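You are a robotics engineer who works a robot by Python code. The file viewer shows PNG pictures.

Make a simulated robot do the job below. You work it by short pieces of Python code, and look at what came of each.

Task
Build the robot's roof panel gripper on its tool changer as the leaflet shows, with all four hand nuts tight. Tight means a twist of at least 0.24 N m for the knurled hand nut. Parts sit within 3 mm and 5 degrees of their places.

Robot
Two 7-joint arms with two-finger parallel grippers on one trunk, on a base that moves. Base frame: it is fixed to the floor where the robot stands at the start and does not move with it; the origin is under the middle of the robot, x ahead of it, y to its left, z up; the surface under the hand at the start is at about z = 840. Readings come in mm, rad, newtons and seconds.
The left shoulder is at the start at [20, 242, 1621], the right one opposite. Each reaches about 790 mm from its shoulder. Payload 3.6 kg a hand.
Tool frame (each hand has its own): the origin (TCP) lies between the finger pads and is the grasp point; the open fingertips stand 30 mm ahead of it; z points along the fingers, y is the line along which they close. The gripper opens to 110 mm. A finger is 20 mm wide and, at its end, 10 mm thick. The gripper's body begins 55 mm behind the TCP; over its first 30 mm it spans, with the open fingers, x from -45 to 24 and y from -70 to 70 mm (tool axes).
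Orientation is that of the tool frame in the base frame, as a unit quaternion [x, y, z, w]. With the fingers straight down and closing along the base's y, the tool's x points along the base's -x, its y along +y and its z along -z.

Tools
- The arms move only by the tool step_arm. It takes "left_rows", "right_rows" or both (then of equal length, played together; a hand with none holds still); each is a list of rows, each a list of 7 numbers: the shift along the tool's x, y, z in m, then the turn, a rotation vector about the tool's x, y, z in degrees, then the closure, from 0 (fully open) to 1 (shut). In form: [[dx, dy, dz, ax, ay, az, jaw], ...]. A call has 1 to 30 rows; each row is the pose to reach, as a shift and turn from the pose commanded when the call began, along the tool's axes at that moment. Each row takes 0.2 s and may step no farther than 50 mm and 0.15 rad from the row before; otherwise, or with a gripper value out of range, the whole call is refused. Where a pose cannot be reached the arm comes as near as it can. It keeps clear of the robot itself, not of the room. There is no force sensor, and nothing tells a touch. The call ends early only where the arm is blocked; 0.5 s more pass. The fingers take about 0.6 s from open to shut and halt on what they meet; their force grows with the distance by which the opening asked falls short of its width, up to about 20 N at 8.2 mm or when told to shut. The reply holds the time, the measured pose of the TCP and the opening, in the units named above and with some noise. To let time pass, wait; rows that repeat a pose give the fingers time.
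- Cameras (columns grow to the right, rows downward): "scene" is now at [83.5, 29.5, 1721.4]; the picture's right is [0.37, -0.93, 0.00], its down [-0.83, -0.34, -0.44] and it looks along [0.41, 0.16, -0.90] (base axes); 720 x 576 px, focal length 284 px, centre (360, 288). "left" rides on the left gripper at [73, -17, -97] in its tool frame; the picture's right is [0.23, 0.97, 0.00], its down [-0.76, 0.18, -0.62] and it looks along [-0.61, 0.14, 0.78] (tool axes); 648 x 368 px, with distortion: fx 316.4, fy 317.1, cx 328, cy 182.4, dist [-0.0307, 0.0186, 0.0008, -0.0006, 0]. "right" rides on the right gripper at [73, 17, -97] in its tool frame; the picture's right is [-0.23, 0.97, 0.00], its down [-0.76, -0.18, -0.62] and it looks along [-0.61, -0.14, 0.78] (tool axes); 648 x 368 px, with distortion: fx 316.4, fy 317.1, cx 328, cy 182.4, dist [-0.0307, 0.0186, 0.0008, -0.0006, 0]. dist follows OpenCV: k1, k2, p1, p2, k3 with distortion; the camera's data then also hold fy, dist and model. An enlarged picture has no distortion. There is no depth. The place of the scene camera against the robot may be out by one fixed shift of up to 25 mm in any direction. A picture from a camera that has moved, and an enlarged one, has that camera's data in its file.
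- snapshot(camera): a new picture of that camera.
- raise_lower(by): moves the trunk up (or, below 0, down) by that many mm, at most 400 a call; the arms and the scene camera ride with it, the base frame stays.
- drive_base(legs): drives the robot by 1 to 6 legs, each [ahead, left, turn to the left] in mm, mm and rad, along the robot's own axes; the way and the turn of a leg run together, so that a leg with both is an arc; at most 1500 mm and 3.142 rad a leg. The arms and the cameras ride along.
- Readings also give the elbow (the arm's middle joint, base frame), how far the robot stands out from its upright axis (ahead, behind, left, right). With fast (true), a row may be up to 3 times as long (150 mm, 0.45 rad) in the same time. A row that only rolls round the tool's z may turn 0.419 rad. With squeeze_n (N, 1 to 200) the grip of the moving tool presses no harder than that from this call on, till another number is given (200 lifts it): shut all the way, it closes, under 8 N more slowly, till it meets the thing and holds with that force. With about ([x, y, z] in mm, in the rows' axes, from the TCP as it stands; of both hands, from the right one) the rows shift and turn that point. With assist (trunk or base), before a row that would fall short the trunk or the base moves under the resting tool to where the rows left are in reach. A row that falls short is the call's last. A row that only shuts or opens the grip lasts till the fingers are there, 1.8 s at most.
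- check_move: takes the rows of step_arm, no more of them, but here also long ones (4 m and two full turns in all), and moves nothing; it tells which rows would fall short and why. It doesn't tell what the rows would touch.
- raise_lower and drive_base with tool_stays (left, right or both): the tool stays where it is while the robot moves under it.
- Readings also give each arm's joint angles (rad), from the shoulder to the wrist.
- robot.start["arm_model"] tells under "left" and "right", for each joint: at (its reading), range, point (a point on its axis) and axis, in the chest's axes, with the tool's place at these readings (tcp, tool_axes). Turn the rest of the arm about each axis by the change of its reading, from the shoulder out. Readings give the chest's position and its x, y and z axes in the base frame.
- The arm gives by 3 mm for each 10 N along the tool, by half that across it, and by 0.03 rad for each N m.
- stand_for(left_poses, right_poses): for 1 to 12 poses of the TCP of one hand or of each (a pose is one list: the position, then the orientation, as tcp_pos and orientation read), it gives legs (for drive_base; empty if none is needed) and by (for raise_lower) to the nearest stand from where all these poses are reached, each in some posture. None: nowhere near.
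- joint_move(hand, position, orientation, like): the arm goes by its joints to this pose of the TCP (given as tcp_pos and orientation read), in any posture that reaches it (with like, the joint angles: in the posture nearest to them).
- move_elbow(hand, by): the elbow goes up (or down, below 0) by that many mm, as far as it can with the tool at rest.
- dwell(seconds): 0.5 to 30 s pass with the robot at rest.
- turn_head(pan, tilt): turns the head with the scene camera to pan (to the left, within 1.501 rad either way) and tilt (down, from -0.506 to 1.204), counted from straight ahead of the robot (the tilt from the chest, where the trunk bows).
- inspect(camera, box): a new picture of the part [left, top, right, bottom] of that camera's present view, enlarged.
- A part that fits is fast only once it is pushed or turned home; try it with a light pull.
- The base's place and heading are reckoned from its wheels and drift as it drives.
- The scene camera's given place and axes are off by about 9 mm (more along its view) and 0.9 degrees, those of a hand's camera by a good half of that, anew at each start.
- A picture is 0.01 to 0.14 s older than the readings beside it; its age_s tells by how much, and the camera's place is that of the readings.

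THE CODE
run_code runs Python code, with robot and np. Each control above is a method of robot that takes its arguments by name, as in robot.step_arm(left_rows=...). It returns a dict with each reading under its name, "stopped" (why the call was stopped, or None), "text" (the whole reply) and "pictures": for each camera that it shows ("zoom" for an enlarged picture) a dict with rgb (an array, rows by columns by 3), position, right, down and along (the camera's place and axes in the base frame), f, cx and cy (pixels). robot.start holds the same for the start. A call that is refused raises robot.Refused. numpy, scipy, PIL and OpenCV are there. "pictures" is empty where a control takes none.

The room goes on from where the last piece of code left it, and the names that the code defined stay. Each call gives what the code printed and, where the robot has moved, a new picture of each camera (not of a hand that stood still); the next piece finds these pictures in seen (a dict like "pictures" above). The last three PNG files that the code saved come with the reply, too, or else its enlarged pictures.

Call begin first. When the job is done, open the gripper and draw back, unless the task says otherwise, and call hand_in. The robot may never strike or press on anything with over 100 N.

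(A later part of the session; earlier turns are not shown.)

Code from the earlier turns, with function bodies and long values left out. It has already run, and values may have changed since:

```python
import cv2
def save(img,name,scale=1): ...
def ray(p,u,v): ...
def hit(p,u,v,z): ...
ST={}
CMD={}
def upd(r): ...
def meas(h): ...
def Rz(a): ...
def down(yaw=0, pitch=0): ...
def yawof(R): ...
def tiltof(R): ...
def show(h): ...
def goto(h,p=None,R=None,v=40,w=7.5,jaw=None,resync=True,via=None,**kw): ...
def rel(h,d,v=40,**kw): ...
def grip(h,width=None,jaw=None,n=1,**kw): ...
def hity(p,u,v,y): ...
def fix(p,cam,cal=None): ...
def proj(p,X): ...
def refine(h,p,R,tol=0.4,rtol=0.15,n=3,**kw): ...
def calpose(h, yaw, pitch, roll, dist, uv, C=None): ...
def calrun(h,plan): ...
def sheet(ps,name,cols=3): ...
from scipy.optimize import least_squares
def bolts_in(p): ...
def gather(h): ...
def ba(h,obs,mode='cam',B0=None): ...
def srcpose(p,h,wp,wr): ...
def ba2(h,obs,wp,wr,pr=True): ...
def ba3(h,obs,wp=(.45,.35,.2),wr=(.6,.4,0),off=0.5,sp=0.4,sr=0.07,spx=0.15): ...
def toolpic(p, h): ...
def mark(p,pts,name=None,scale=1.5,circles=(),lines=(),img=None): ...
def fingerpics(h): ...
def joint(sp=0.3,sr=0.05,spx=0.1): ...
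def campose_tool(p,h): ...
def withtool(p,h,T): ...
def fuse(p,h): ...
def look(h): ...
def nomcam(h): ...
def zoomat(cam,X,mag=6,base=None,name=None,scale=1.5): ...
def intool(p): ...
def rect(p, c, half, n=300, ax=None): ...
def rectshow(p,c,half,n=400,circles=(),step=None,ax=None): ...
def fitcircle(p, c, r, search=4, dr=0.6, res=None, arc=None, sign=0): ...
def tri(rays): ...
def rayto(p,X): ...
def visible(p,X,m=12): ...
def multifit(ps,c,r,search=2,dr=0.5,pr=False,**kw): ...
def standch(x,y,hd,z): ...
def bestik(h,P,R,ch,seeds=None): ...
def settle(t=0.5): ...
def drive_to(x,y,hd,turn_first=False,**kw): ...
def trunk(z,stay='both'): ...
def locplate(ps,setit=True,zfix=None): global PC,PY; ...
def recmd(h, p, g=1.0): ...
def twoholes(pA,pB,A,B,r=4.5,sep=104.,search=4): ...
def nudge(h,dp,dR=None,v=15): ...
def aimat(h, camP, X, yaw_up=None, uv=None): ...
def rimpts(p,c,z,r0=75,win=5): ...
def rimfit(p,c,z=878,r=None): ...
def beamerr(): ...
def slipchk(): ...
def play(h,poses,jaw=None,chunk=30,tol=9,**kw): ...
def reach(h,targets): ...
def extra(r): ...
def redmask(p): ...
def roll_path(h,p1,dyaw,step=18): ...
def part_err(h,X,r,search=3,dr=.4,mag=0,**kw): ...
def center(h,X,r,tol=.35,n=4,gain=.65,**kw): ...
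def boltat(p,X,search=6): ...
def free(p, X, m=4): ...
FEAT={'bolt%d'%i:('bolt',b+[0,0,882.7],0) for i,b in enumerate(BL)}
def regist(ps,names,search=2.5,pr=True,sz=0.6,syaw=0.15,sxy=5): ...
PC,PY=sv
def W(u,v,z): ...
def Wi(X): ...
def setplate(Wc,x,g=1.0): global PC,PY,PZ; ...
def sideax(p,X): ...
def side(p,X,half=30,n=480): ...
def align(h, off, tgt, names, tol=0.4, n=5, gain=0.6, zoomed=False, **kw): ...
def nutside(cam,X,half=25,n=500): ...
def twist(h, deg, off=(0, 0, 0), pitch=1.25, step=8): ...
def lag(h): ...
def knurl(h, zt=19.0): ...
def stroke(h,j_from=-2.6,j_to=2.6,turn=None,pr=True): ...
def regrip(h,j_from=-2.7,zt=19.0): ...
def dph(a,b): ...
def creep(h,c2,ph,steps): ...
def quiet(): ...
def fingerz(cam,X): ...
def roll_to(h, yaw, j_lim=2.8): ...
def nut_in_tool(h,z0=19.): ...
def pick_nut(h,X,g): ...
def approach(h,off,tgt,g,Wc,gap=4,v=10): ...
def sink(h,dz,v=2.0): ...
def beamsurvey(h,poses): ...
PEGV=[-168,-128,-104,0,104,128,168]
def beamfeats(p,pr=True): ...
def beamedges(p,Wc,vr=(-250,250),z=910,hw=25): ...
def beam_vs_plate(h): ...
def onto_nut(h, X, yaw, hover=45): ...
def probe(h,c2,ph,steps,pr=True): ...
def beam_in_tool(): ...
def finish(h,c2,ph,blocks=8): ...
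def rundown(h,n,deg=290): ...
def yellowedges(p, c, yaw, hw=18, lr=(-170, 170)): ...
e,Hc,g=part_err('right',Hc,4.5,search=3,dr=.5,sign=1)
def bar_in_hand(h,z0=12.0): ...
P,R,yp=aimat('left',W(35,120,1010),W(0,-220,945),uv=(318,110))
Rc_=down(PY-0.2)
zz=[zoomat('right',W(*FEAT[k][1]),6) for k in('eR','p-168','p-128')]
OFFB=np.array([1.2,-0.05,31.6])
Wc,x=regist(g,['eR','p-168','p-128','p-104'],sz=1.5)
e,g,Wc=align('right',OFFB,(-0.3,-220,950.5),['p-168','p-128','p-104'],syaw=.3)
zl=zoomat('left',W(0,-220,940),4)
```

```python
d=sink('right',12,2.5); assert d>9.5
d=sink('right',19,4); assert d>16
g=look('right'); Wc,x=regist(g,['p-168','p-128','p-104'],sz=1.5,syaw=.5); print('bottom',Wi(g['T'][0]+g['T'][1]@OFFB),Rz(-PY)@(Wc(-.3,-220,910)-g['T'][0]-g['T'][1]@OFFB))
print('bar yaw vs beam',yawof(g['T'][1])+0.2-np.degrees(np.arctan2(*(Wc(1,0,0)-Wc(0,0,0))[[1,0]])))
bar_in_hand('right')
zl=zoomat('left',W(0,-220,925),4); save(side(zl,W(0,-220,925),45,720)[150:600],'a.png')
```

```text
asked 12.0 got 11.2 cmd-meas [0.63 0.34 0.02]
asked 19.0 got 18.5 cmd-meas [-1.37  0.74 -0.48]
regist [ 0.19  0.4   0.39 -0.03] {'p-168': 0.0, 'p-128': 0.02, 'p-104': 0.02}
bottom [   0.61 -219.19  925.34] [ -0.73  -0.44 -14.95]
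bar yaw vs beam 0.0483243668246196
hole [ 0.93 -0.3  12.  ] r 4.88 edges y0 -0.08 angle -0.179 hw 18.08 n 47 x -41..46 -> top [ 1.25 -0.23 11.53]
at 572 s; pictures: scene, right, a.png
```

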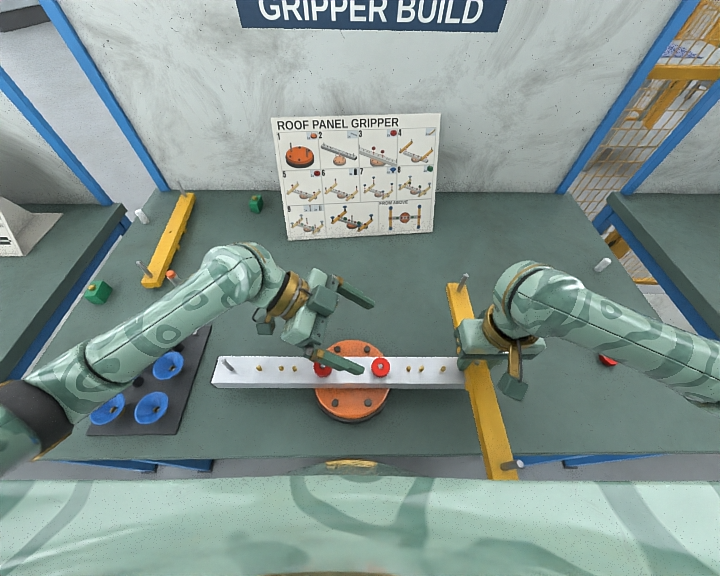

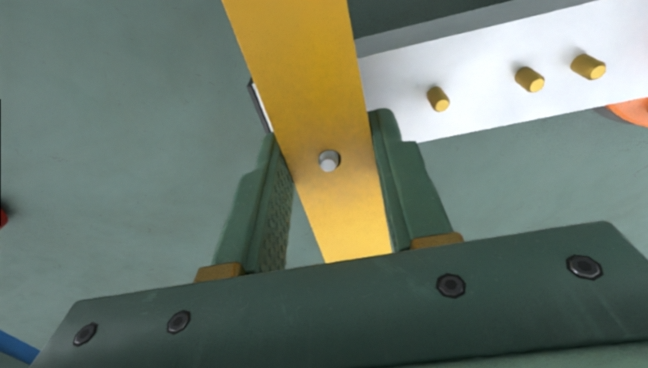

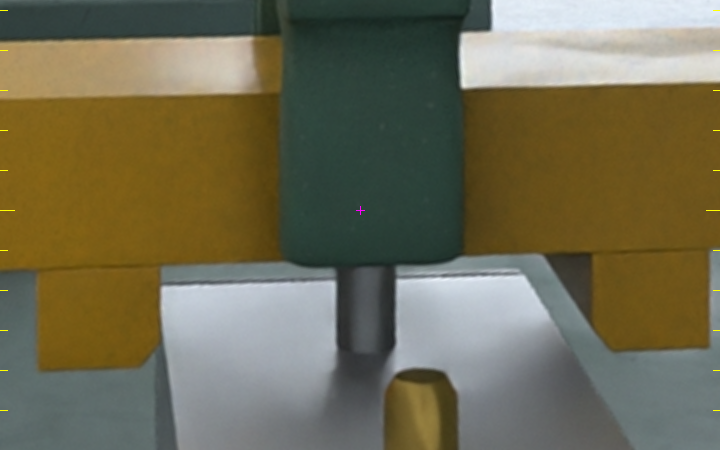

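```python
nudge('right',Rz(PY)@[-.5,-.3,0])
d=sink('right',16.5,2)
g=look('right'); Wc,x=regist(g,['p-168','p-128','p-104'],sz=1.5,syaw=.5); print('bottom err',Rz(-PY)@(Wc(-.3,-220,910)-g['T'][0]-g['T'][1]@OFFB))
print('bar yaw vs beam',yawof(g['T'][1])+0.2-np.degrees(np.arctan2(*(Wc(1,0,0)-Wc(0,0,0))[[1,0]])))
zl=zoomat('left',W(0,-220,925),4); save(side(zl,W(0,-220,925),45,720)[150:600],'a.png')
```

```text
asked 16.5 got 16.6 cmd-meas [-1.23  1.58 -0.28]
regist [-1.2   0.1   0.33 -0.16] {'p-168': 0.02, 'p-128': 0.02, 'p-104': 0.01}
bottom err [-0.83 -0.18  0.77]
bar yaw vs beam 0.15503601755563778
at 575 s; pictures: scene, right, a.png
```

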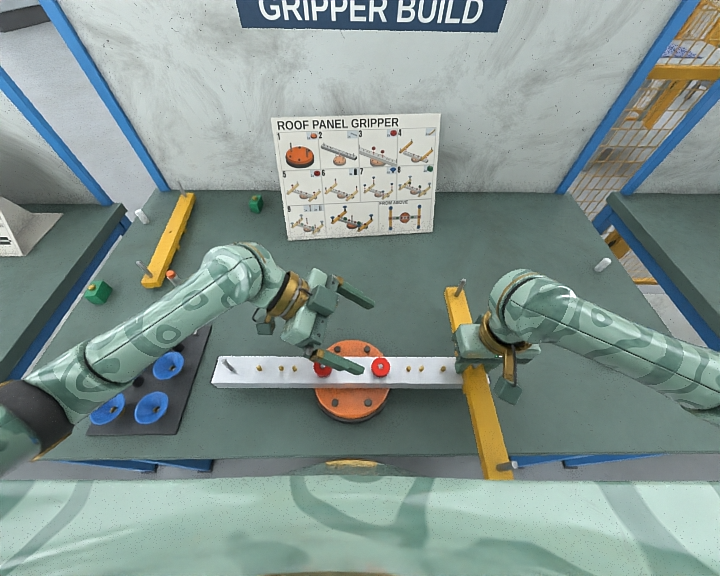

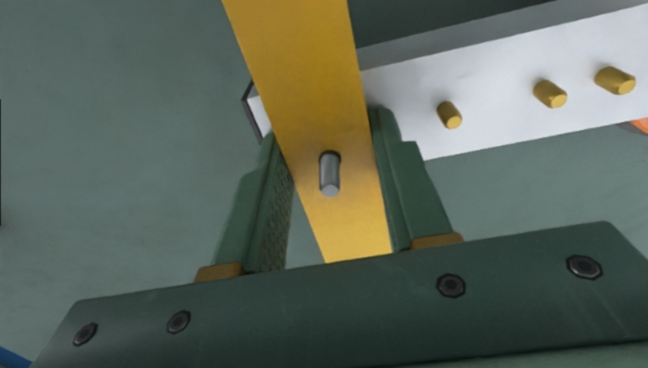

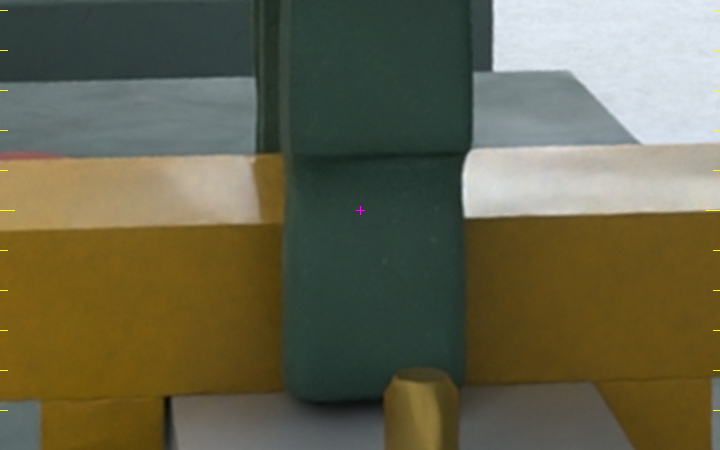

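```python
d=sink('right',2,1); rel('right',[0,0,1.5],v=1)
grip('right',48); rel('right',[0,0,75],v=20); grip('right',110)
goto('right',W(10,-215,1045),down(PY),resync=False); settle()
def arm_vs_beam(h,sgn):
    g=look(h); Wc,x=regist(g,['p%d'%(sgn*k) for k in(168,128,104)]+['eR' if sgn<0 else 'eL'],sz=1.5,syaw=.5)
    by=np.degrees(np.arctan2(*(Wc(1,0,0)-Wc(0,0,0))[[1,0]])); o,a=yellowedges(g,Wc(-.3,sgn*220,930),by); print('arm minus beam yaw %.2f'%(a-by)); return g,Wc,x
g,Wc,x=arm_vs_beam('right',-1)
```

```text
asked 2.0 got 0.1 cmd-meas [-1.03  1.48 -2.18]
regist [ 0.19  0.2  -0.73 -0.41] {'p-168': 0.14, 'p-128': 0.11, 'p-104': 0.07, 'eR': 0.07}
bar: side offset 0.07 yaw 5.932 halfwidth 18.00 n 67 res 0.07 l -35..163
arm minus beam yaw 0.18
at 581 s; pictures: scene, right
```

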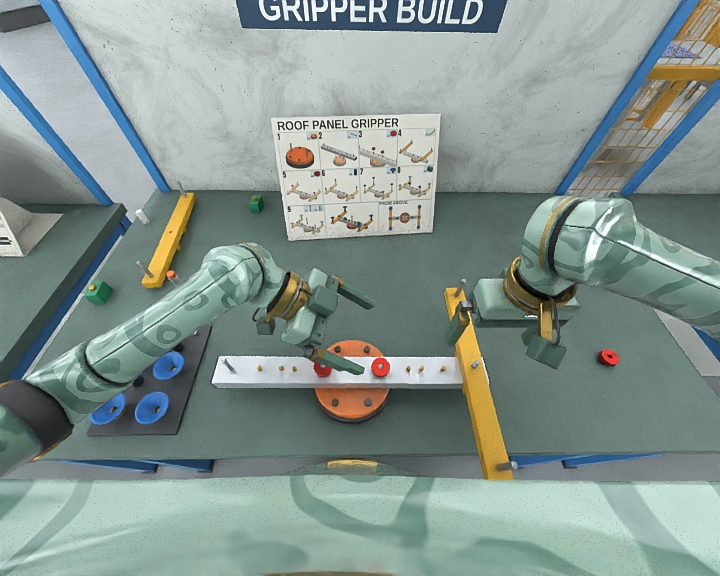

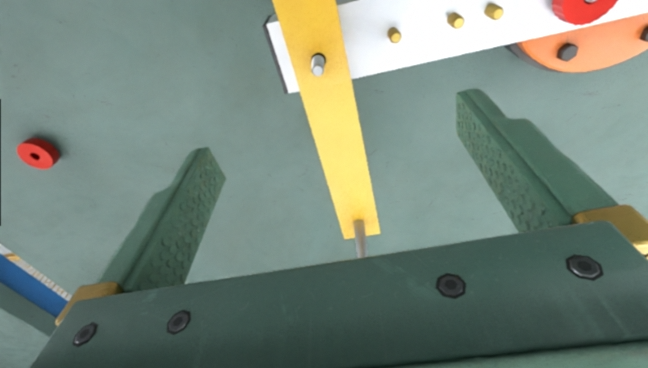

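```python
setplate(Wc,x*[1,1,1,.3],.5)
P,R,yp=aimat('right',W(-110,-560,1010),W(-200,0,900),uv=(340,120)); print(Wi(P),yp)
tg=[(W(0,-400,1045),down(50,10)),(P,R)]; print(reach('right',tg))
goto('right',P,R,resync=False,via=tg[:1]); settle(); show('right')
g=look('right'); rb=Wi([*ST['robot x, y, heading'][:2],0]); print('robot at',rb,'chest',Wi(ST['chest position']))
im=rectshow(g,W(rb[0]+100,rb[1],900),300,900,step=50,ax=(np.array([0,0,1.]),-Rz(PY)[:,0])); save(im,'a.png')
```

```text
PC [371.31 221.82   0.  ] PY 6.10 PZ -0.04
[-120.84 -437.92 1007.45] [109.14  51.83]
every row is in reach
right pos [ 298.7 -227.5 1005.9] yaw 109.26 zax [-0.261, 0.742, -0.618] w 109.8 q [1.306, 1.794, -1.934, 1.777, 2.868, -1.578, -1.784] t 586.3 stop None
robot at [-300.04   -2.17    0.04] chest [-280.23   -1.27 1305.84]
at 586 s; pictures: scene, right, a.png
```

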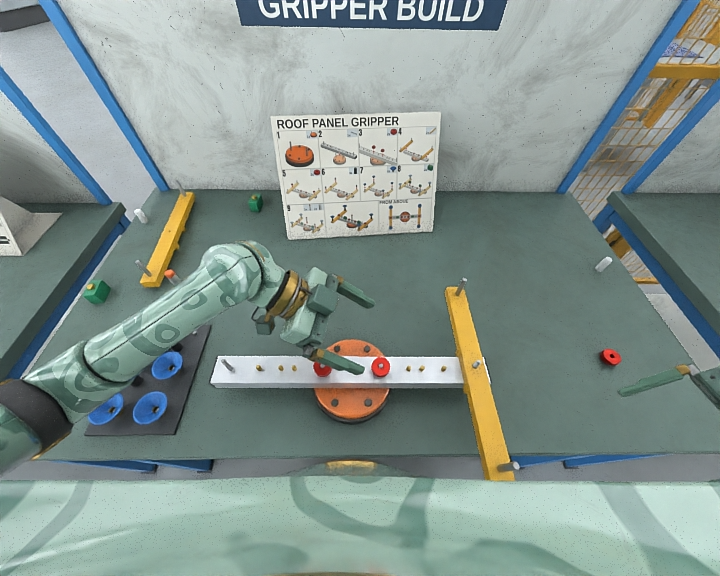

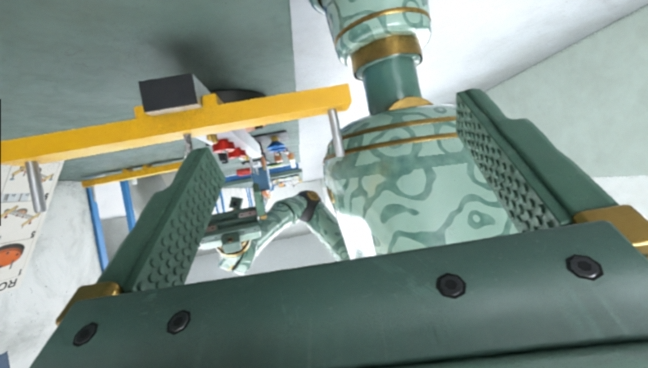

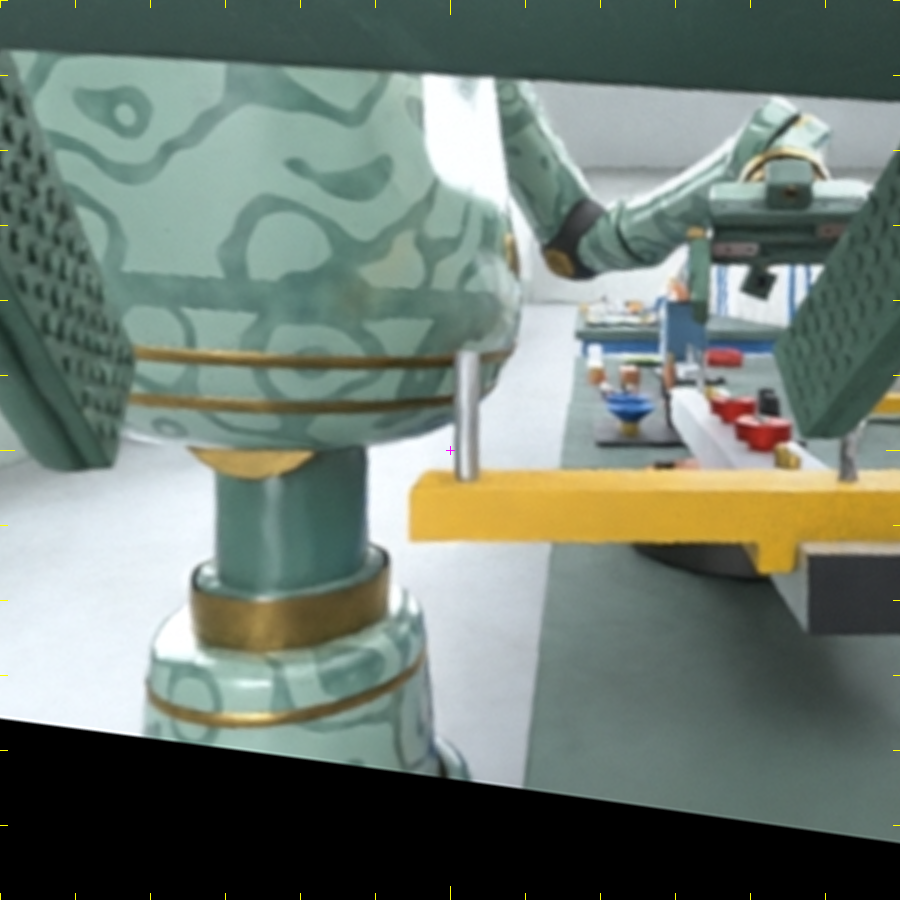

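```python
goto('right',W(0,-480,1060),down(20),resync=False,via=[(W(-60,-440,1040),down(70,25))]); show('right')
goto('left',W(60,250,1060),down(-20),resync=False,via=[(W(40,80,1040),down(-80,30))])
LV=[]
for P,R in[(W(200,420,1060),down(10,10)),(W(230,300,1060),down(-5,12)),(W(150,480,1050),down(25,5))]:
    goto('left',P,R,resync=False); settle(); LV.append(look('left'))
sheet(LV,'a.png',2)
```

```text
right pos [ 426.  -257.8 1059.4] yaw 20.15 zax [0.0, -0.002, -1.0] w 109.8 q [1.075, 1.695, -1.253, 2.059, 1.984, -1.588, 0.6] t 590.1 stop None
at 600 s; pictures: scene, right, left, a.png
```

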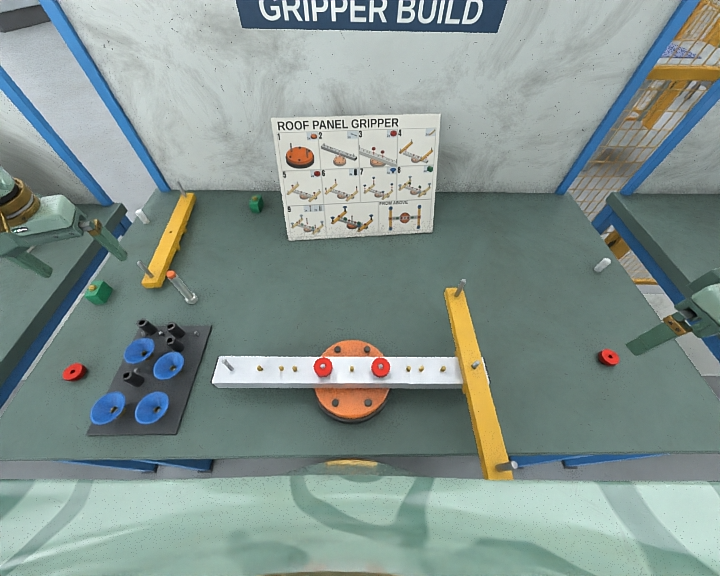

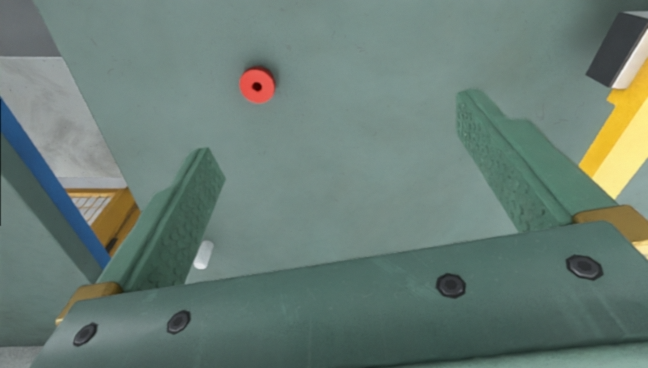

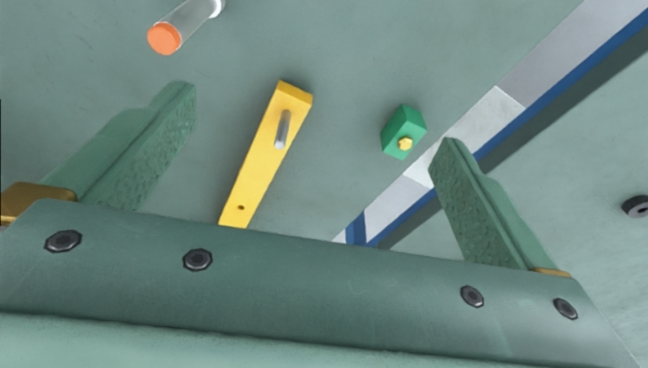

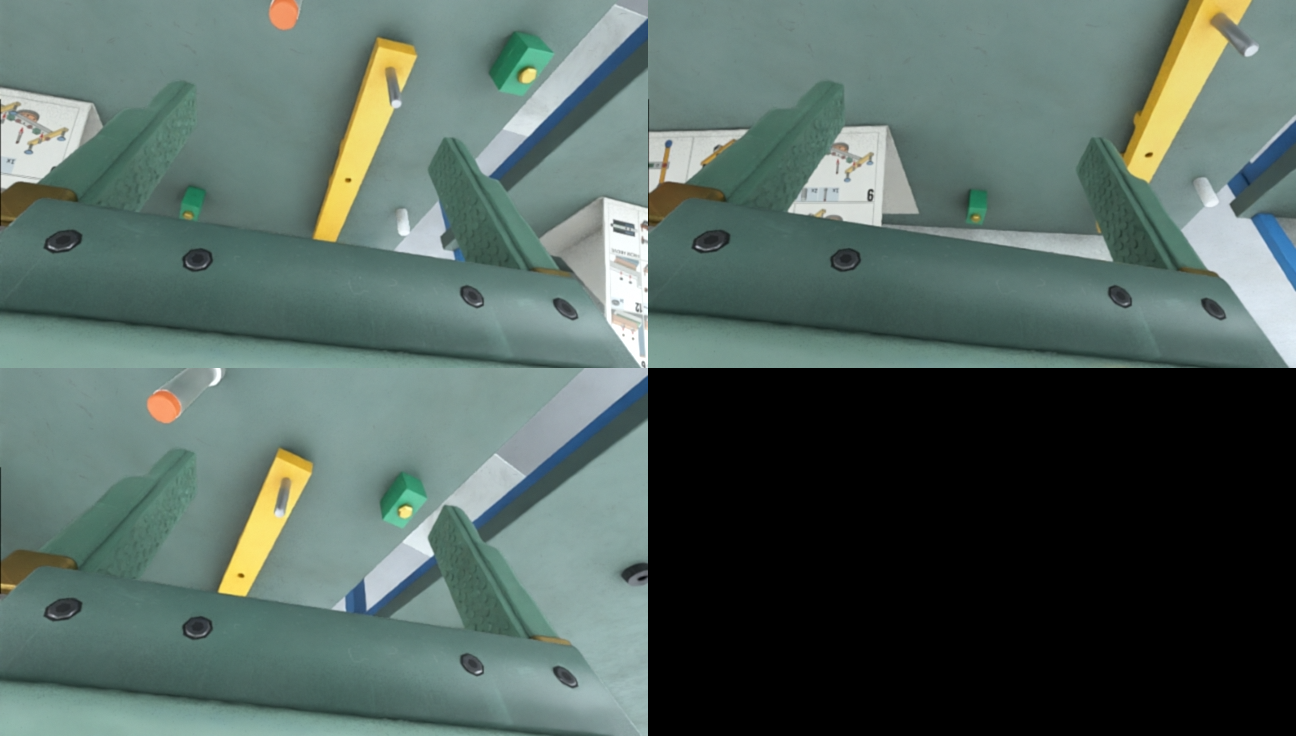

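```python
def T3(lst):
    X,e=tri([ray(LV[i],u,v) for i,u,v in lst]); return X,e
PT={}
for nm,l in dict(hole2=[(0,348,180),(1,501,155),(2,241,207.5)],stud2=[(0,397,103),(1,603,50),(2,279,145)],green2=[(0,527,75),(2,405,144)],green1=[(0,186,215),(1,326,217)],pin2=[(0,404,230),(1,562,201)],sensor=[(0,284,14),(2,163,39)]).items():
    X,e=T3(l); PT[nm]=X; print(nm,X,Wi(X),e)
ay2=np.degrees(np.arctan2(*(PT['hole2']-PT['stud2'])[[1,0]])); print('arm yaw',ay2)
print('leaflet',Wi(hit(LV[1],240,125,840)),Wi(hit(LV[1],270,213,840)),'wall',Wi(hit(LV[1],380,231,840)),'bench side',Wi(hit(LV[2],497,86,840)))
gr=look('right'); N3=hit(gr,257,87,857.5); print('nut3',N3,Wi(N3))
def stand(u,v,hd,z):
    X=W(u,v,0); h_=np.radians(PY+hd); return np.array([X[0]+20*np.cos(h_),X[1]+20*np.sin(h_),z]),Rz(PY+hd)
for st in[(-300,250,-45,1330),(-300,300,-60,1330),(-300,280,-75,1330),(-300,200,-70,1330)]:
    print(st)
    for nm,P,R in[('arm',[*PT['hole2'][:2],884],down(ay2)),('armup',[*PT['hole2'][:2],1030],down(ay2)),('pin',[*PT['pin2'][:2],890],down(20)),('green',[*PT['green1'][:2],880],down(0,25)),('place',W(0,220,942),down(PY)),('placeup',W(0,220,1020),down(PY))]:
        e,qq=bestik('left',P,R,stand(*st)); print('  ',nm,round(e,1),qq)
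```

```text
hole2 [713.55 764.9  871.33] [397.98 503.67 871.38] [0.2  0.22 0.04]
stud2 [561.16 735.82 922.67] [243.36 490.93 922.71] [0.68 0.31 0.39]
green2 [509.58 845.78 880.72] [203.75 605.74 880.76] [0.46 0.46]
green1 [875.05 577.8  879.25] [538.69 300.48 879.3 ] [0.8 0.8]
pin2 [778.77 891.63 872.44] [476.28 622.75 872.48] [0.31 0.31]
sensor [523.71 630.5  942.04] [194.93 390.18 942.09] [0.04 0.04]
arm yaw 10.805124787178201
leaflet [400.98 187.19 840.04] [593.5  203.28 840.04] wall [631.75 398.21 840.04] bench side [117.86 660.99 840.04]
nut3 [ 477.82 -319.86  857.5 ] [  48.39 -549.93  857.54]
(-300, 250, -45, 1330)
   arm 0.0 [ 0.26  1.13 -0.48  0.84  1.75 -1.36  0.73]
   armup 0.0 [ 0.04  1.54 -0.39  1.24  2.09 -1.46  0.94]
   pin 91.8 [ 0.41  1.02  0.16  0.4   1.26 -1.59  0.44]
   green 37.5 [ 0.83  0.6  -0.22  0.35  0.73 -0.97  0.46]
   place 0.0 [ 0.17  0.78 -0.89  2.37  1.4  -2.21  2.71]
   placeup 24.7 [ 0.81  0.94 -1.35  2.49  1.69 -2.08  2.98]
(-300, 300, -60, 1330)
   arm 0.0 [-0.18  1.51 -0.84  1.06  2.39 -0.8   0.55]
   armup 0.0 [ 0.2   1.93 -1.21  1.4   2.55 -0.89  0.6 ]
   pin 47.6 [-0.22  1.2  -0.04  0.42  2.02 -1.29  0.43]
   green 0.7 [ 0.75  0.75  0.29  0.19  0.49 -0.88  0.33]
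   place 0.0 [ 0.06  0.88 -0.8   2.42  1.34 -2.11  2.86]
   placeup 62.5 [ 0.85  1.1  -1.43  2.49  1.6  -1.93  2.98]
(-300, 280, -75, 1330)
   arm 0.0 [-0.36  1.54 -1.49  0.97  0.3   0.73  2.36]
   armup 0.0 [-0.74  1.94 -1.51  1.33  0.7   1.02  1.97]
   pin 83.5 [-0.67  0.9   1.47  0.42  1.15 -1.53  0.33]
   green 0.0 [-0.15  1.24 -0.44  0.67  1.77 -0.62  0.6 ]
   place 56.2 [-0.64 -0.38  0.34  2.49  0.8  -2.36  1.67]
   placeup 209.1 [-0.76  0.62  0.1   2.49  1.62 -2.6   2.98]
(-300, 200, -70, 1330)
   arm 0.0 [-0.42  1.42 -1.44  0.69  0.17  0.91  2.31]
   armup 0.0 [-0.78  1.85 -1.51  1.14  0.64  1.12  1.92]
   pin 122.4 [-0.81  0.96  1.29  0.35  1.44 -1.49  0.24]
   green 0.0 [-0.06  1.24 -0.62  0.58  2.05 -0.58  0.29]
   place 94.0 [-0.86 -0.37  0.41  2.49  0.83 -2.14  1.44]
   placeup 280.0 [-0.92 -0.31  0.43  2.49  1.39 -2.76  2.  ]
at 600 s; pictures: none, as the robot has not moved
```

```python
def drive_uv(u,v,hd,**kw):
    X=W(u,v,0); drive_to(X[0],X[1],np.radians(PY+hd),**kw)
goto('left',W(40,420,1050),down(20),resync=False)
trunk(1360,stay=None)
drive_uv(-305,295,-58)
show('left');show('right')
upd(robot.turn_head(pan=1.05,tilt=0.85))
```

```text
trunk None [84.8, 189.5, 1356.8]
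drive None [32.0, 483.6, -0.895] [43.0, 473.2, 1357.1]
left pos [ 576.3  485.1 1100.3] yaw -37.09 zax [0.005, -0.004, -1.0] w 110.3 q [0.661, 1.47, -0.791, 2.054, 1.958, -1.759, 1.347] t 608.5 stop None
right pos [-147.3  -53.6 1110.1] yaw -36.83 zax [0.0, 0.0, -1.0] w 109.8 q [0.52, 1.716, -0.77, 2.037, 1.995, -1.497, 0.564] t 608.5 stop None
at 610 s; pictures: scene, right, left
```

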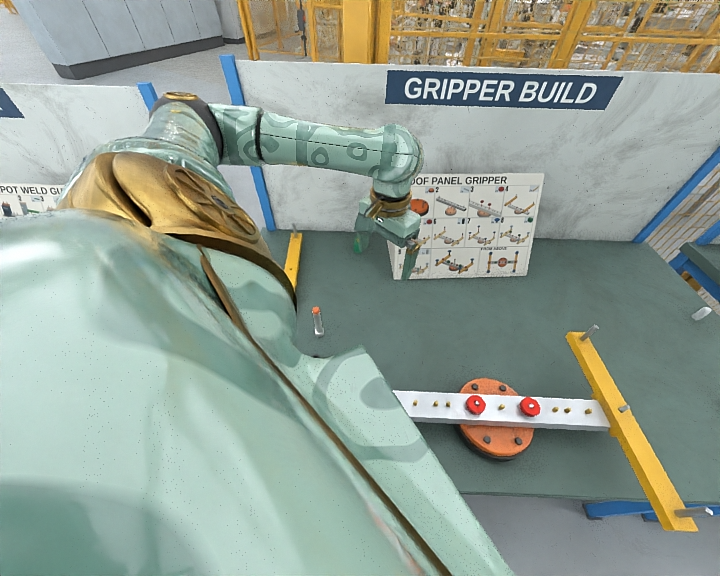

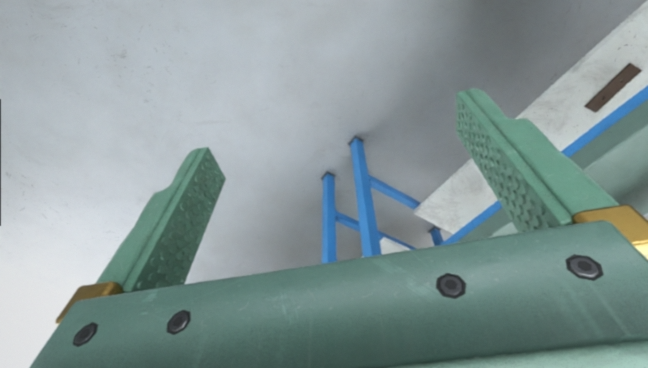

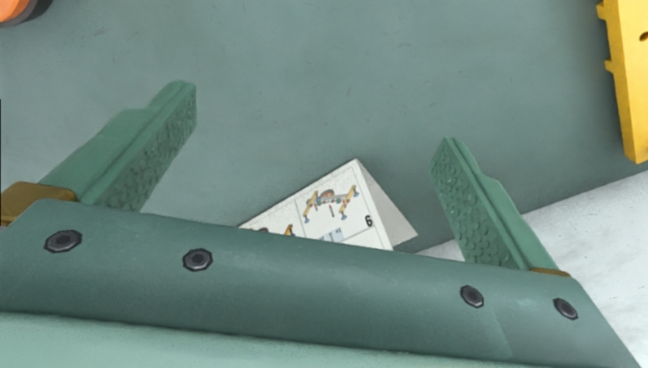

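```python
goto('left',W(280,330,1040),down(0,15),resync=False)
trunk(1315)
G1=PT['green1'].copy()
tg=[(G1+[-70,0,90],down(6,25)),(G1+[0,0,0],down(6,25))]; print(reach('left',tg))
goto('left',*tg[0],resync=False); grip('left',64); settle(); show('left')
g1=zoomat('left',G1-[0,0,15],3.5); save(g1['rgb'][::-1,::-1],'a.png',1.5); save(rectshow(g1,[G1[0],G1[1],874],40,480),'b.png')
```

```text
trunk None [46.0, 468.3, 1315.7]
left hand would fall short: row 5 (row 5: the arm is stretched; short by 5.0 mm and 0.0 rad; the last pose is in reach with the trunk moved by -100.0 mm; with assist the robot looks for a place from which the rows are in reach)
left pos [805.  580.1 969.3] yaw 6.25 zax [0.421, 0.048, -0.906] w 63.6 q [0.576, 1.361, -0.866, 1.332, 1.353, -1.138, 1.428] t 617.8 stop None
at 618 s; pictures: scene, left, a.png, b.png
```

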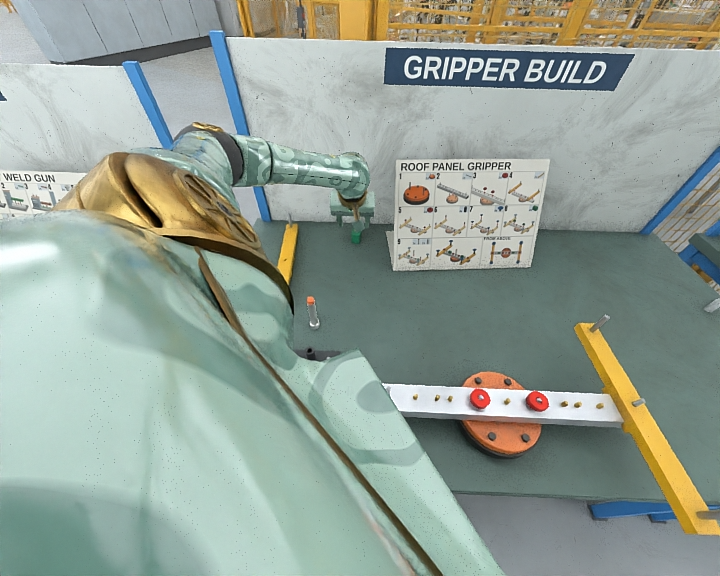

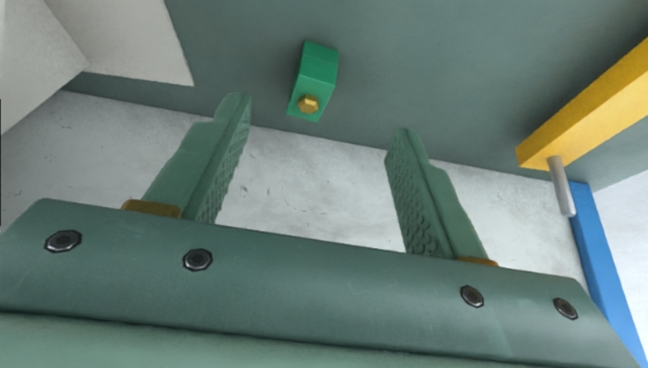

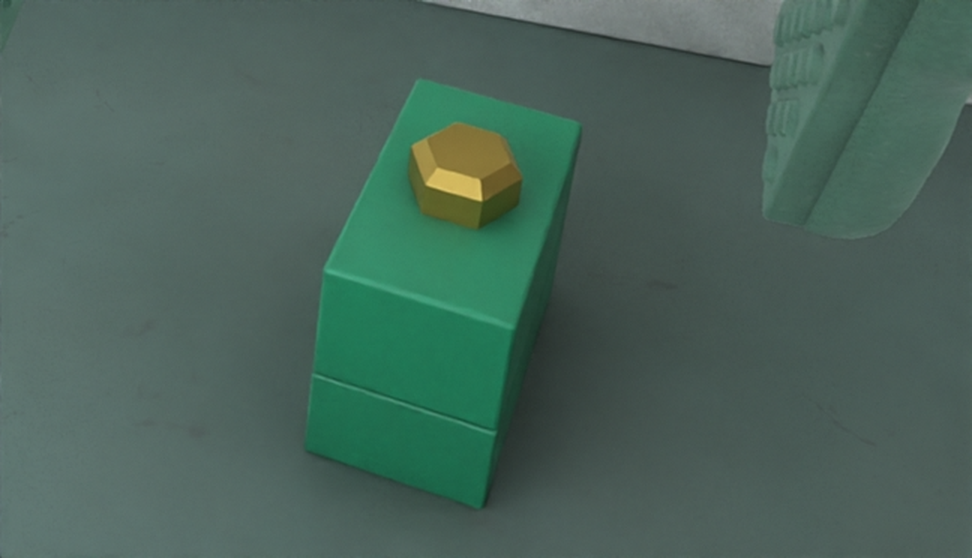

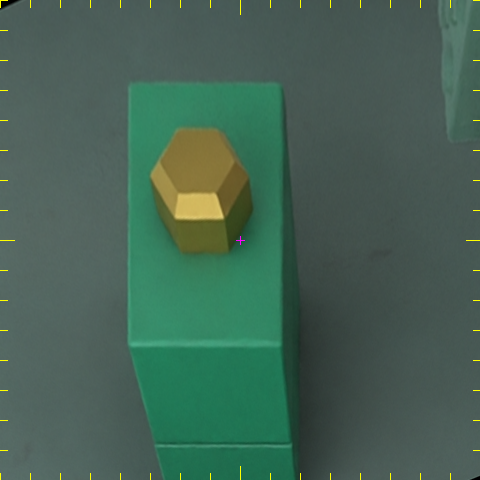

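```python
Hh,Ww=g1['rgb'].shape[:2]
cs=[((1,1,1),(418,79)),((1,-1,1),(582,123)),((-1,1,1),(325,269)),((-1,-1,1),(514,328)),((-1,1,0),(305,451)),((-1,-1,0),(484,508))]
def f(x): return np.concatenate([proj(g1,np.array([x[0],x[1],840])+Rz(x[2])@(np.array(s)*x[3:6]))-[Ww-u/1.5,Hh-v/1.5] for s,(u,v) in cs])
s=least_squares(f,[G1[0],G1[1],0,22,13,34]); print(s.x,s.fun.std())
GB=s.x
print(hit(g1,Ww-466/1.5,Hh-150/1.5,840+s.x[5]+7),hit(g1,Ww-466/1.5,Hh-150/1.5,840+s.x[5]+8))
for pt in(25,30,33): print(pt,reach('left',[([GB[0]-10,GB[1],900],down(GB[2],pt)),([GB[0]-6,GB[1],876],down(GB[2],pt))]))
```

```text
[879.94 583.65   0.07  21.74  12.77  33.55] 0.5291886060391087
[880.28 584.03 880.55] [879.08 583.84 881.55]
25 left hand would fall short: row 3 (row 3: the arm is stretched; short by 7.0 mm and 0.0 rad; the last pose is in reach with the trunk moved by -100.0 mm; with assist the robot looks for a place from which the rows are in reach)
30 every row is in reach
33 every row is in reach
at 618 s; pictures: scene
```

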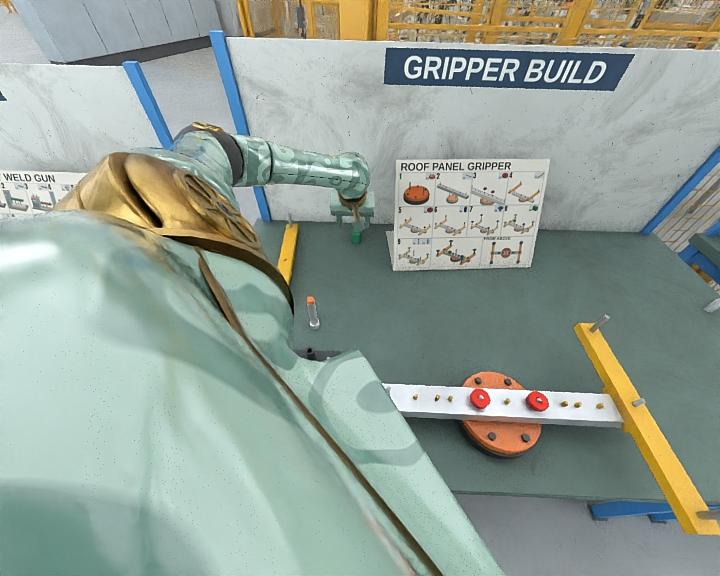

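```python
recmd('left',g1,.7)
Rg=down(GB[2],33)
goto('left',[GB[0]-25,GB[1],925],Rg,resync=False,v=20); grip('left',50)
goto('left',[GB[0]-8,GB[1],877],Rg,resync=False,v=10); settle(); show('left')
g=look('left'); Xb=hit(g,*proj(g,[GB[0],GB[1],873.5]),873.5); print(g['T'][0],g['T'][1].T@(np.array([GB[0],GB[1],857])-g['T'][0]))
save(mark(g,[[GB[0]+a*22,GB[1]+b*13,873.5] for a in(-1,1) for b in(-1,1)],scale=1.5),'a.png')
```

```text
left pos [870.2 584.6 877.5] yaw 0.21 zax [0.545, 0.006, -0.839] w 49.6 q [0.681, 0.976, -0.853, 0.625, 1.178, -0.709, 0.85] t 622.0 stop None
[870.06 584.26 877.11] [ 2.69 -0.73 22.24]
at 622 s; pictures: scene, left, a.png
```

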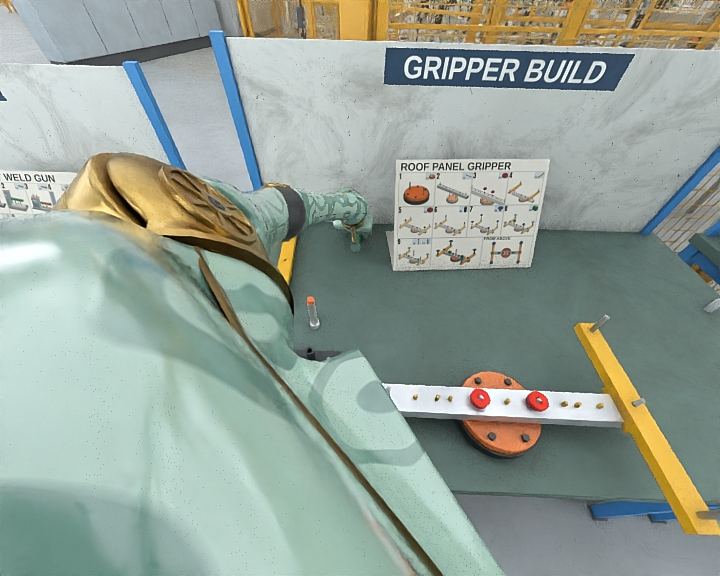

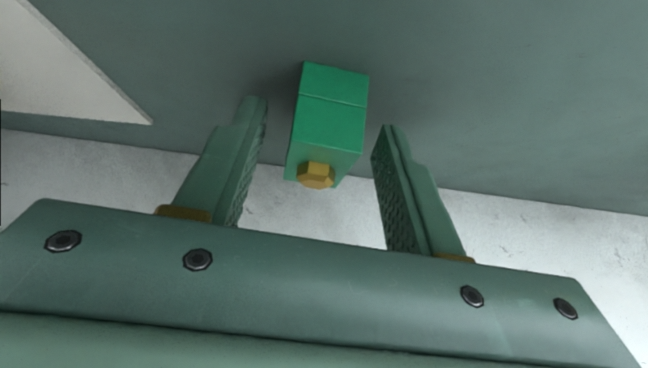

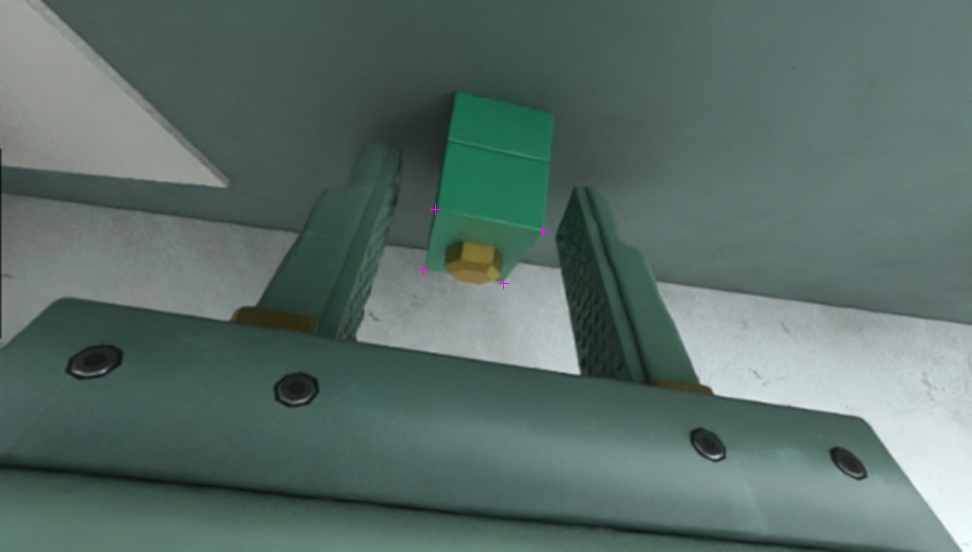

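```python
grip('left',32); grip('left',jaw=1.0); print(ST['left_gripper_width']); zc=CMD['left'][0][2]; zm=g['T'][0][2]
rel('left',[-4,0,25],v=8)
Rs=down(-40,33); Ps=W(205,58,0); Ps[2]=zm
tg=[(W(430,310,990),Rg),(W(260,200,1000),down(-25,33)),(Ps+[0,0,60],Rs),(Ps,Rs)]; print(reach('left',tg))
goto('left',*tg[2],resync=False,via=tg[:2],v=30); settle(); show('left')
```

```text
25.6
every row is in reach
left pos [567.6 301.  937.4] yaw -39.60 zax [0.418, -0.346, -0.84] w 25.6 q [0.618, 0.92, -0.993, 1.89, 0.84, -1.417, 1.559] t 629.9 stop None
at 630 s; pictures: scene, left
```

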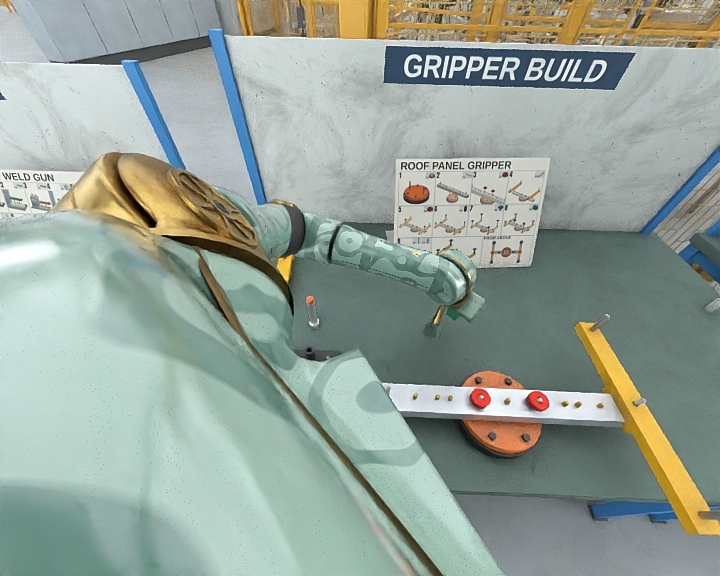

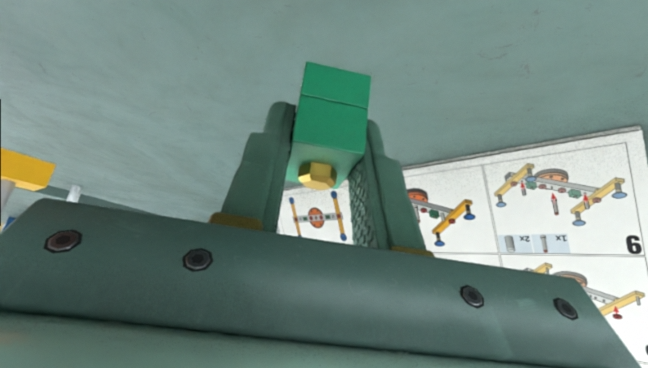

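```python
def show(h):
    p,R=meas(h); print(h,'uvz',Wi(p),'yaw %.2f'%yawof(R),'tilt %.1f'%tiltof(R),'w',ST[h+'_gripper_width'],'q',ST[h+'_joint angles'],'elbow',Wi(ST[h+'_elbow']).round(),'t',ST['t'])
def setdown(h,zm,over=1.8):
    g=look(h); rel(h,[0,0,zm+4-g['T'][0][2]],v=12); settle(); g=look(h)
    rel(h,[0,0,zm-over-g['T'][0][2]],v=1.5); settle(); print('set down at',meas(h)[0][2],'expected',zm,'cmd',CMD[h][0][2])
setdown('left',zm); show('left')
grip('left',50); rel('left',-CMD['left'][1][:,2]*30+[0,0,10],v=12); rel('left',[0,0,70],v=25); settle()
gs=look('left'); STG={'green1':Ps+Rz(-40)@[9.9,0,0]}
P2=PT['pin2']+[5,6,0]
tg=[(W(280,330,1030),down(0,25)),(np.r_[P2[:2]+Rz(30)[:2,:2]@[-75,0],975],down(30,35))]; print(reach('left',tg+[(np.r_[P2[:2],885],down(30,35))]))
goto('left',*tg[1],resync=False,via=tg[:1]); settle(); show('left')
p1=zoomat('left',[P2[0],P2[1],860],3); save(p1['rgb'][::-1,::-1],'a.png',1.5)
```

```text
set down at 878.0 expected 877.1116618981733 cmd 873.7844638143057
left uvz [203.85  56.55 878.04] yaw -39.79 tilt 33.0 w 25.6 q [0.552, 0.841, -1.025, 1.719, 0.674, -1.243, 1.511] elbow [ 164.  405. 1121.] t 633.6
every row is in reach
left uvz [410.32 598.09 974.04] yaw 30.15 tilt 34.8 w 49.8 q [0.424, 1.873, -1.552, 1.574, 0.773, -0.459, 2.299] elbow [ 165.  577. 1377.] t 642.0
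at 642 s; pictures: scene, left, a.png
```

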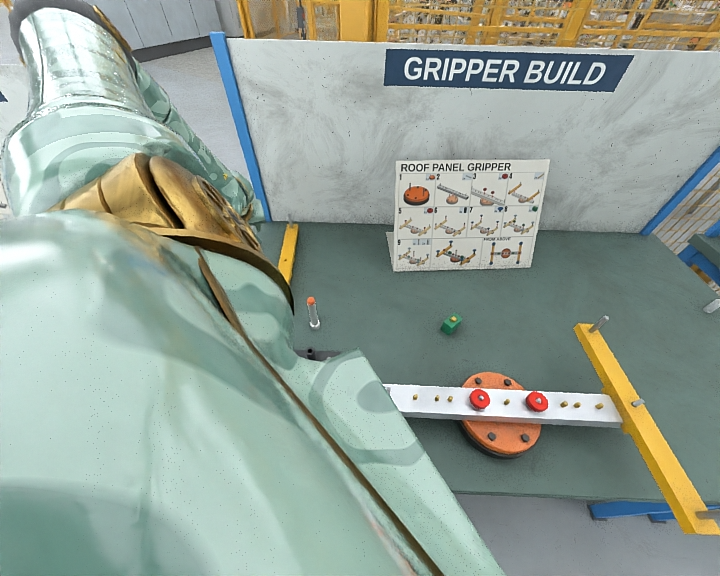

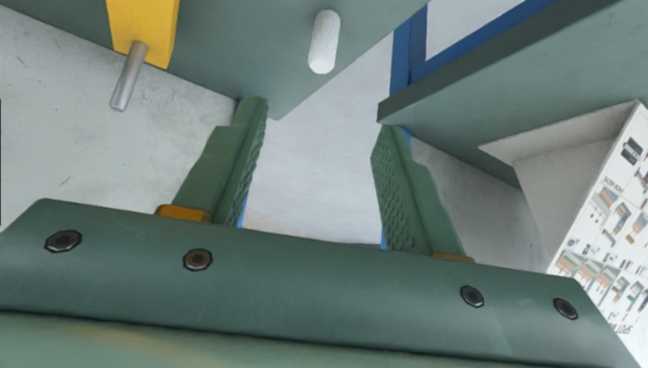

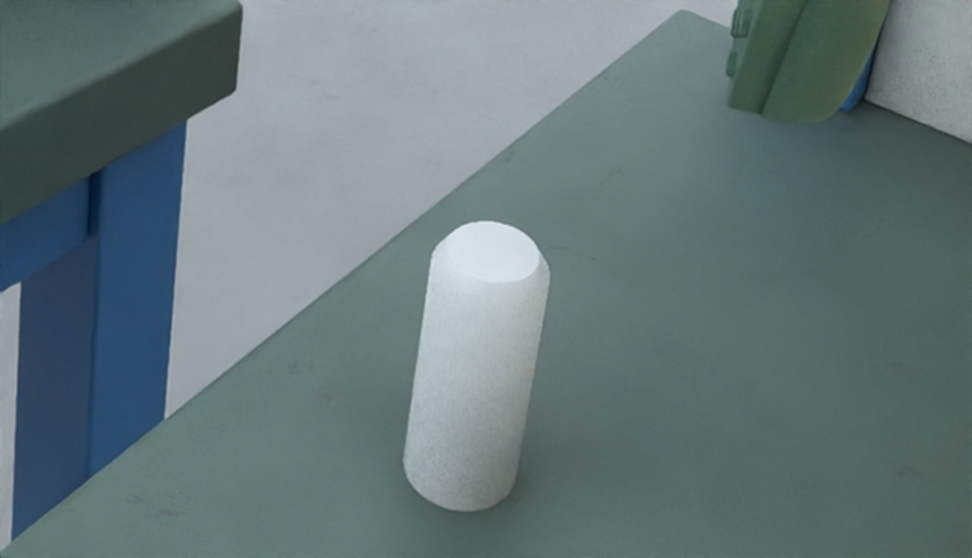

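```python
Hh,Ww=p1['rgb'].shape[:2]; UF=lambda u,v:(Ww-u/1.5,Hh-v/1.5)
pts=np.array([hit(p1,*UF(*uv),840) for uv in[(404,465),(412,487),(436,503),(467,511),(497,504),(514,487)]])
s=least_squares(lambda x:np.linalg.norm(pts[:,:2]-x[:2],axis=1)-x[2],[*pts.mean(0)[:2],9]); print(s.x,s.fun)
for z in(880,883,886,890): print(z,hit(p1,*UF(489,252),z),np.linalg.norm(hit(p1,*UF(443,244),z)-hit(p1,*UF(539,260),z)))
PN=s.x.copy()
```

```text
[773.33 890.36   9.16] [-0.11  0.24 -0.15 -0.01  0.02  0.01]
880 [772.55 890.67 880.  ] 14.481728107451055
883 [769.26 888.45 883.  ] 14.1596100312509
886 [765.97 886.23 886.  ] 13.837491955050929
890 [761.58 883.27 890.  ] 13.408001186784183
at 642 s; pictures: none, as the robot has not moved
```

```python
recmd('left',p1,.7)
PN=np.array([772.9,890.5,880.]); Rp_=down(30,35); dirp=Rz(30)@[1,0,0]
grip('left',44)
Pg=PN-dirp*8; Pg[2]=878
goto('left',Pg-Rp_[:,2]*40,Rp_,resync=False,v=18); settle()
g=look('left'); c,r,sc=fitcircle(g,PN,7.2,4,.4); print(c,r,sc); recmd('left',g,.8)
Pg=c-dirp*8; Pg[2]=878
goto('left',Pg,Rp_,resync=False,v=10); settle(); show('left')
g=look('left'); print('pin axis in tool',g['T'][1].T@(np.r_[c[:2],866.5]-g['T'][0]))
save(mark(g,[],circles=[(c,7.2),(c-[0,0,40],9)],scale=1.5),'a.png')
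```

```text
[774.5  891.01 880.  ] 7.088888888888889 5.380347036960087
left uvz [465.22 619.68 877.14] yaw 30.09 tilt 35.1 w 43.8 q [0.391, 1.466, -1.611, 0.946, 1.091, -0.211, 1.876] elbow [ 185.  543. 1257.] t 646.5
pin axis in tool [-0.15 -0.58 13.02]
at 647 s; pictures: scene, left, a.png
```

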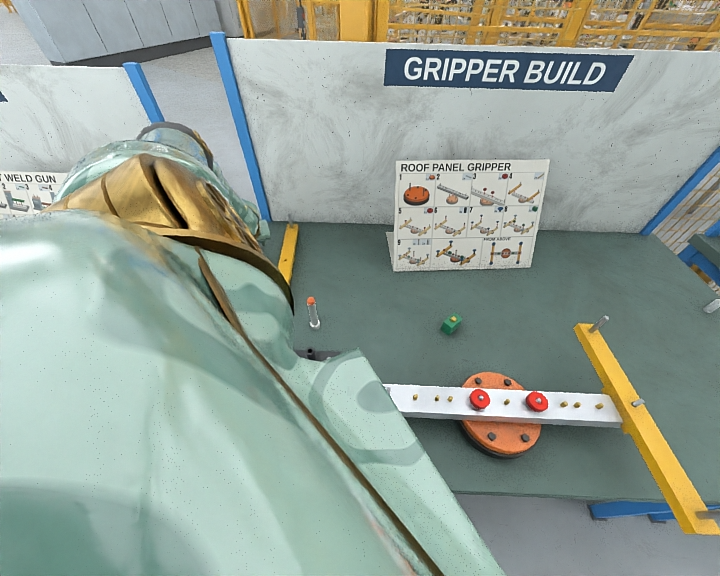

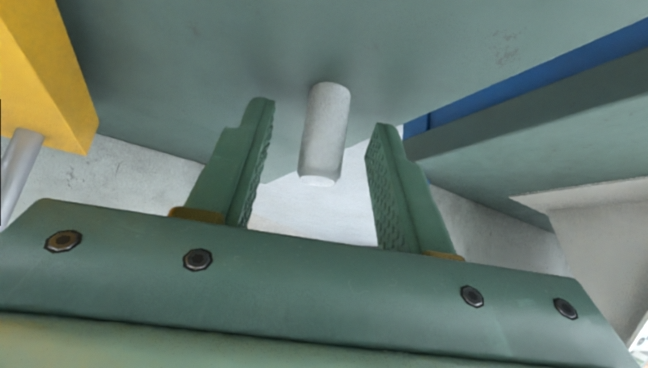

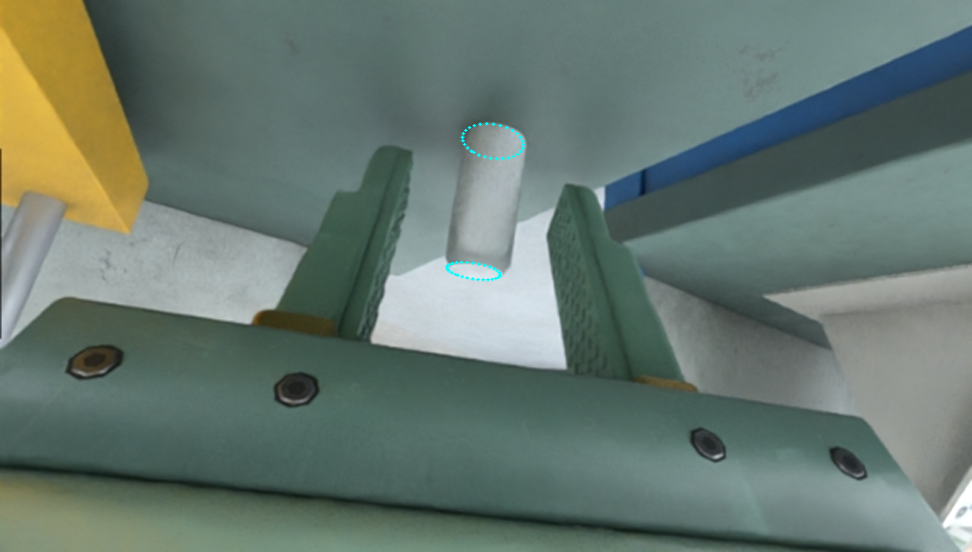

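```python
grip('left',24); grip('left',jaw=1.0); print(ST['left_gripper_width']); g0=look('left'); zm=g0['T'][0][2]
rel('left',[-3,-2,30],v=8)
Rs=down(-40,35); Ps=W(205,-50,0); Ps[2]=zm
tg=[(CMD['left'][0]+[-30,-20,110],Rp_),(W(300,380,1040),down(0,35)),(W(230,130,1010),down(-30,35)),(Ps+[0,0,80],Rs),(Ps,Rs)]; print(reach('left',tg))
goto('left',*tg[3],resync=False,via=tg[:3],v=30); settle(); show('left')
```

```text
16.9
every row is in reach
left uvz [206.4  -48.51 958.54] yaw -40.05 tilt 35.1 w 16.9 q [0.915, 0.67, -1.166, 1.573, 0.883, -1.414, 1.534] elbow [ 175.  314. 1150.] t 657.2
at 657 s; pictures: scene, left
```

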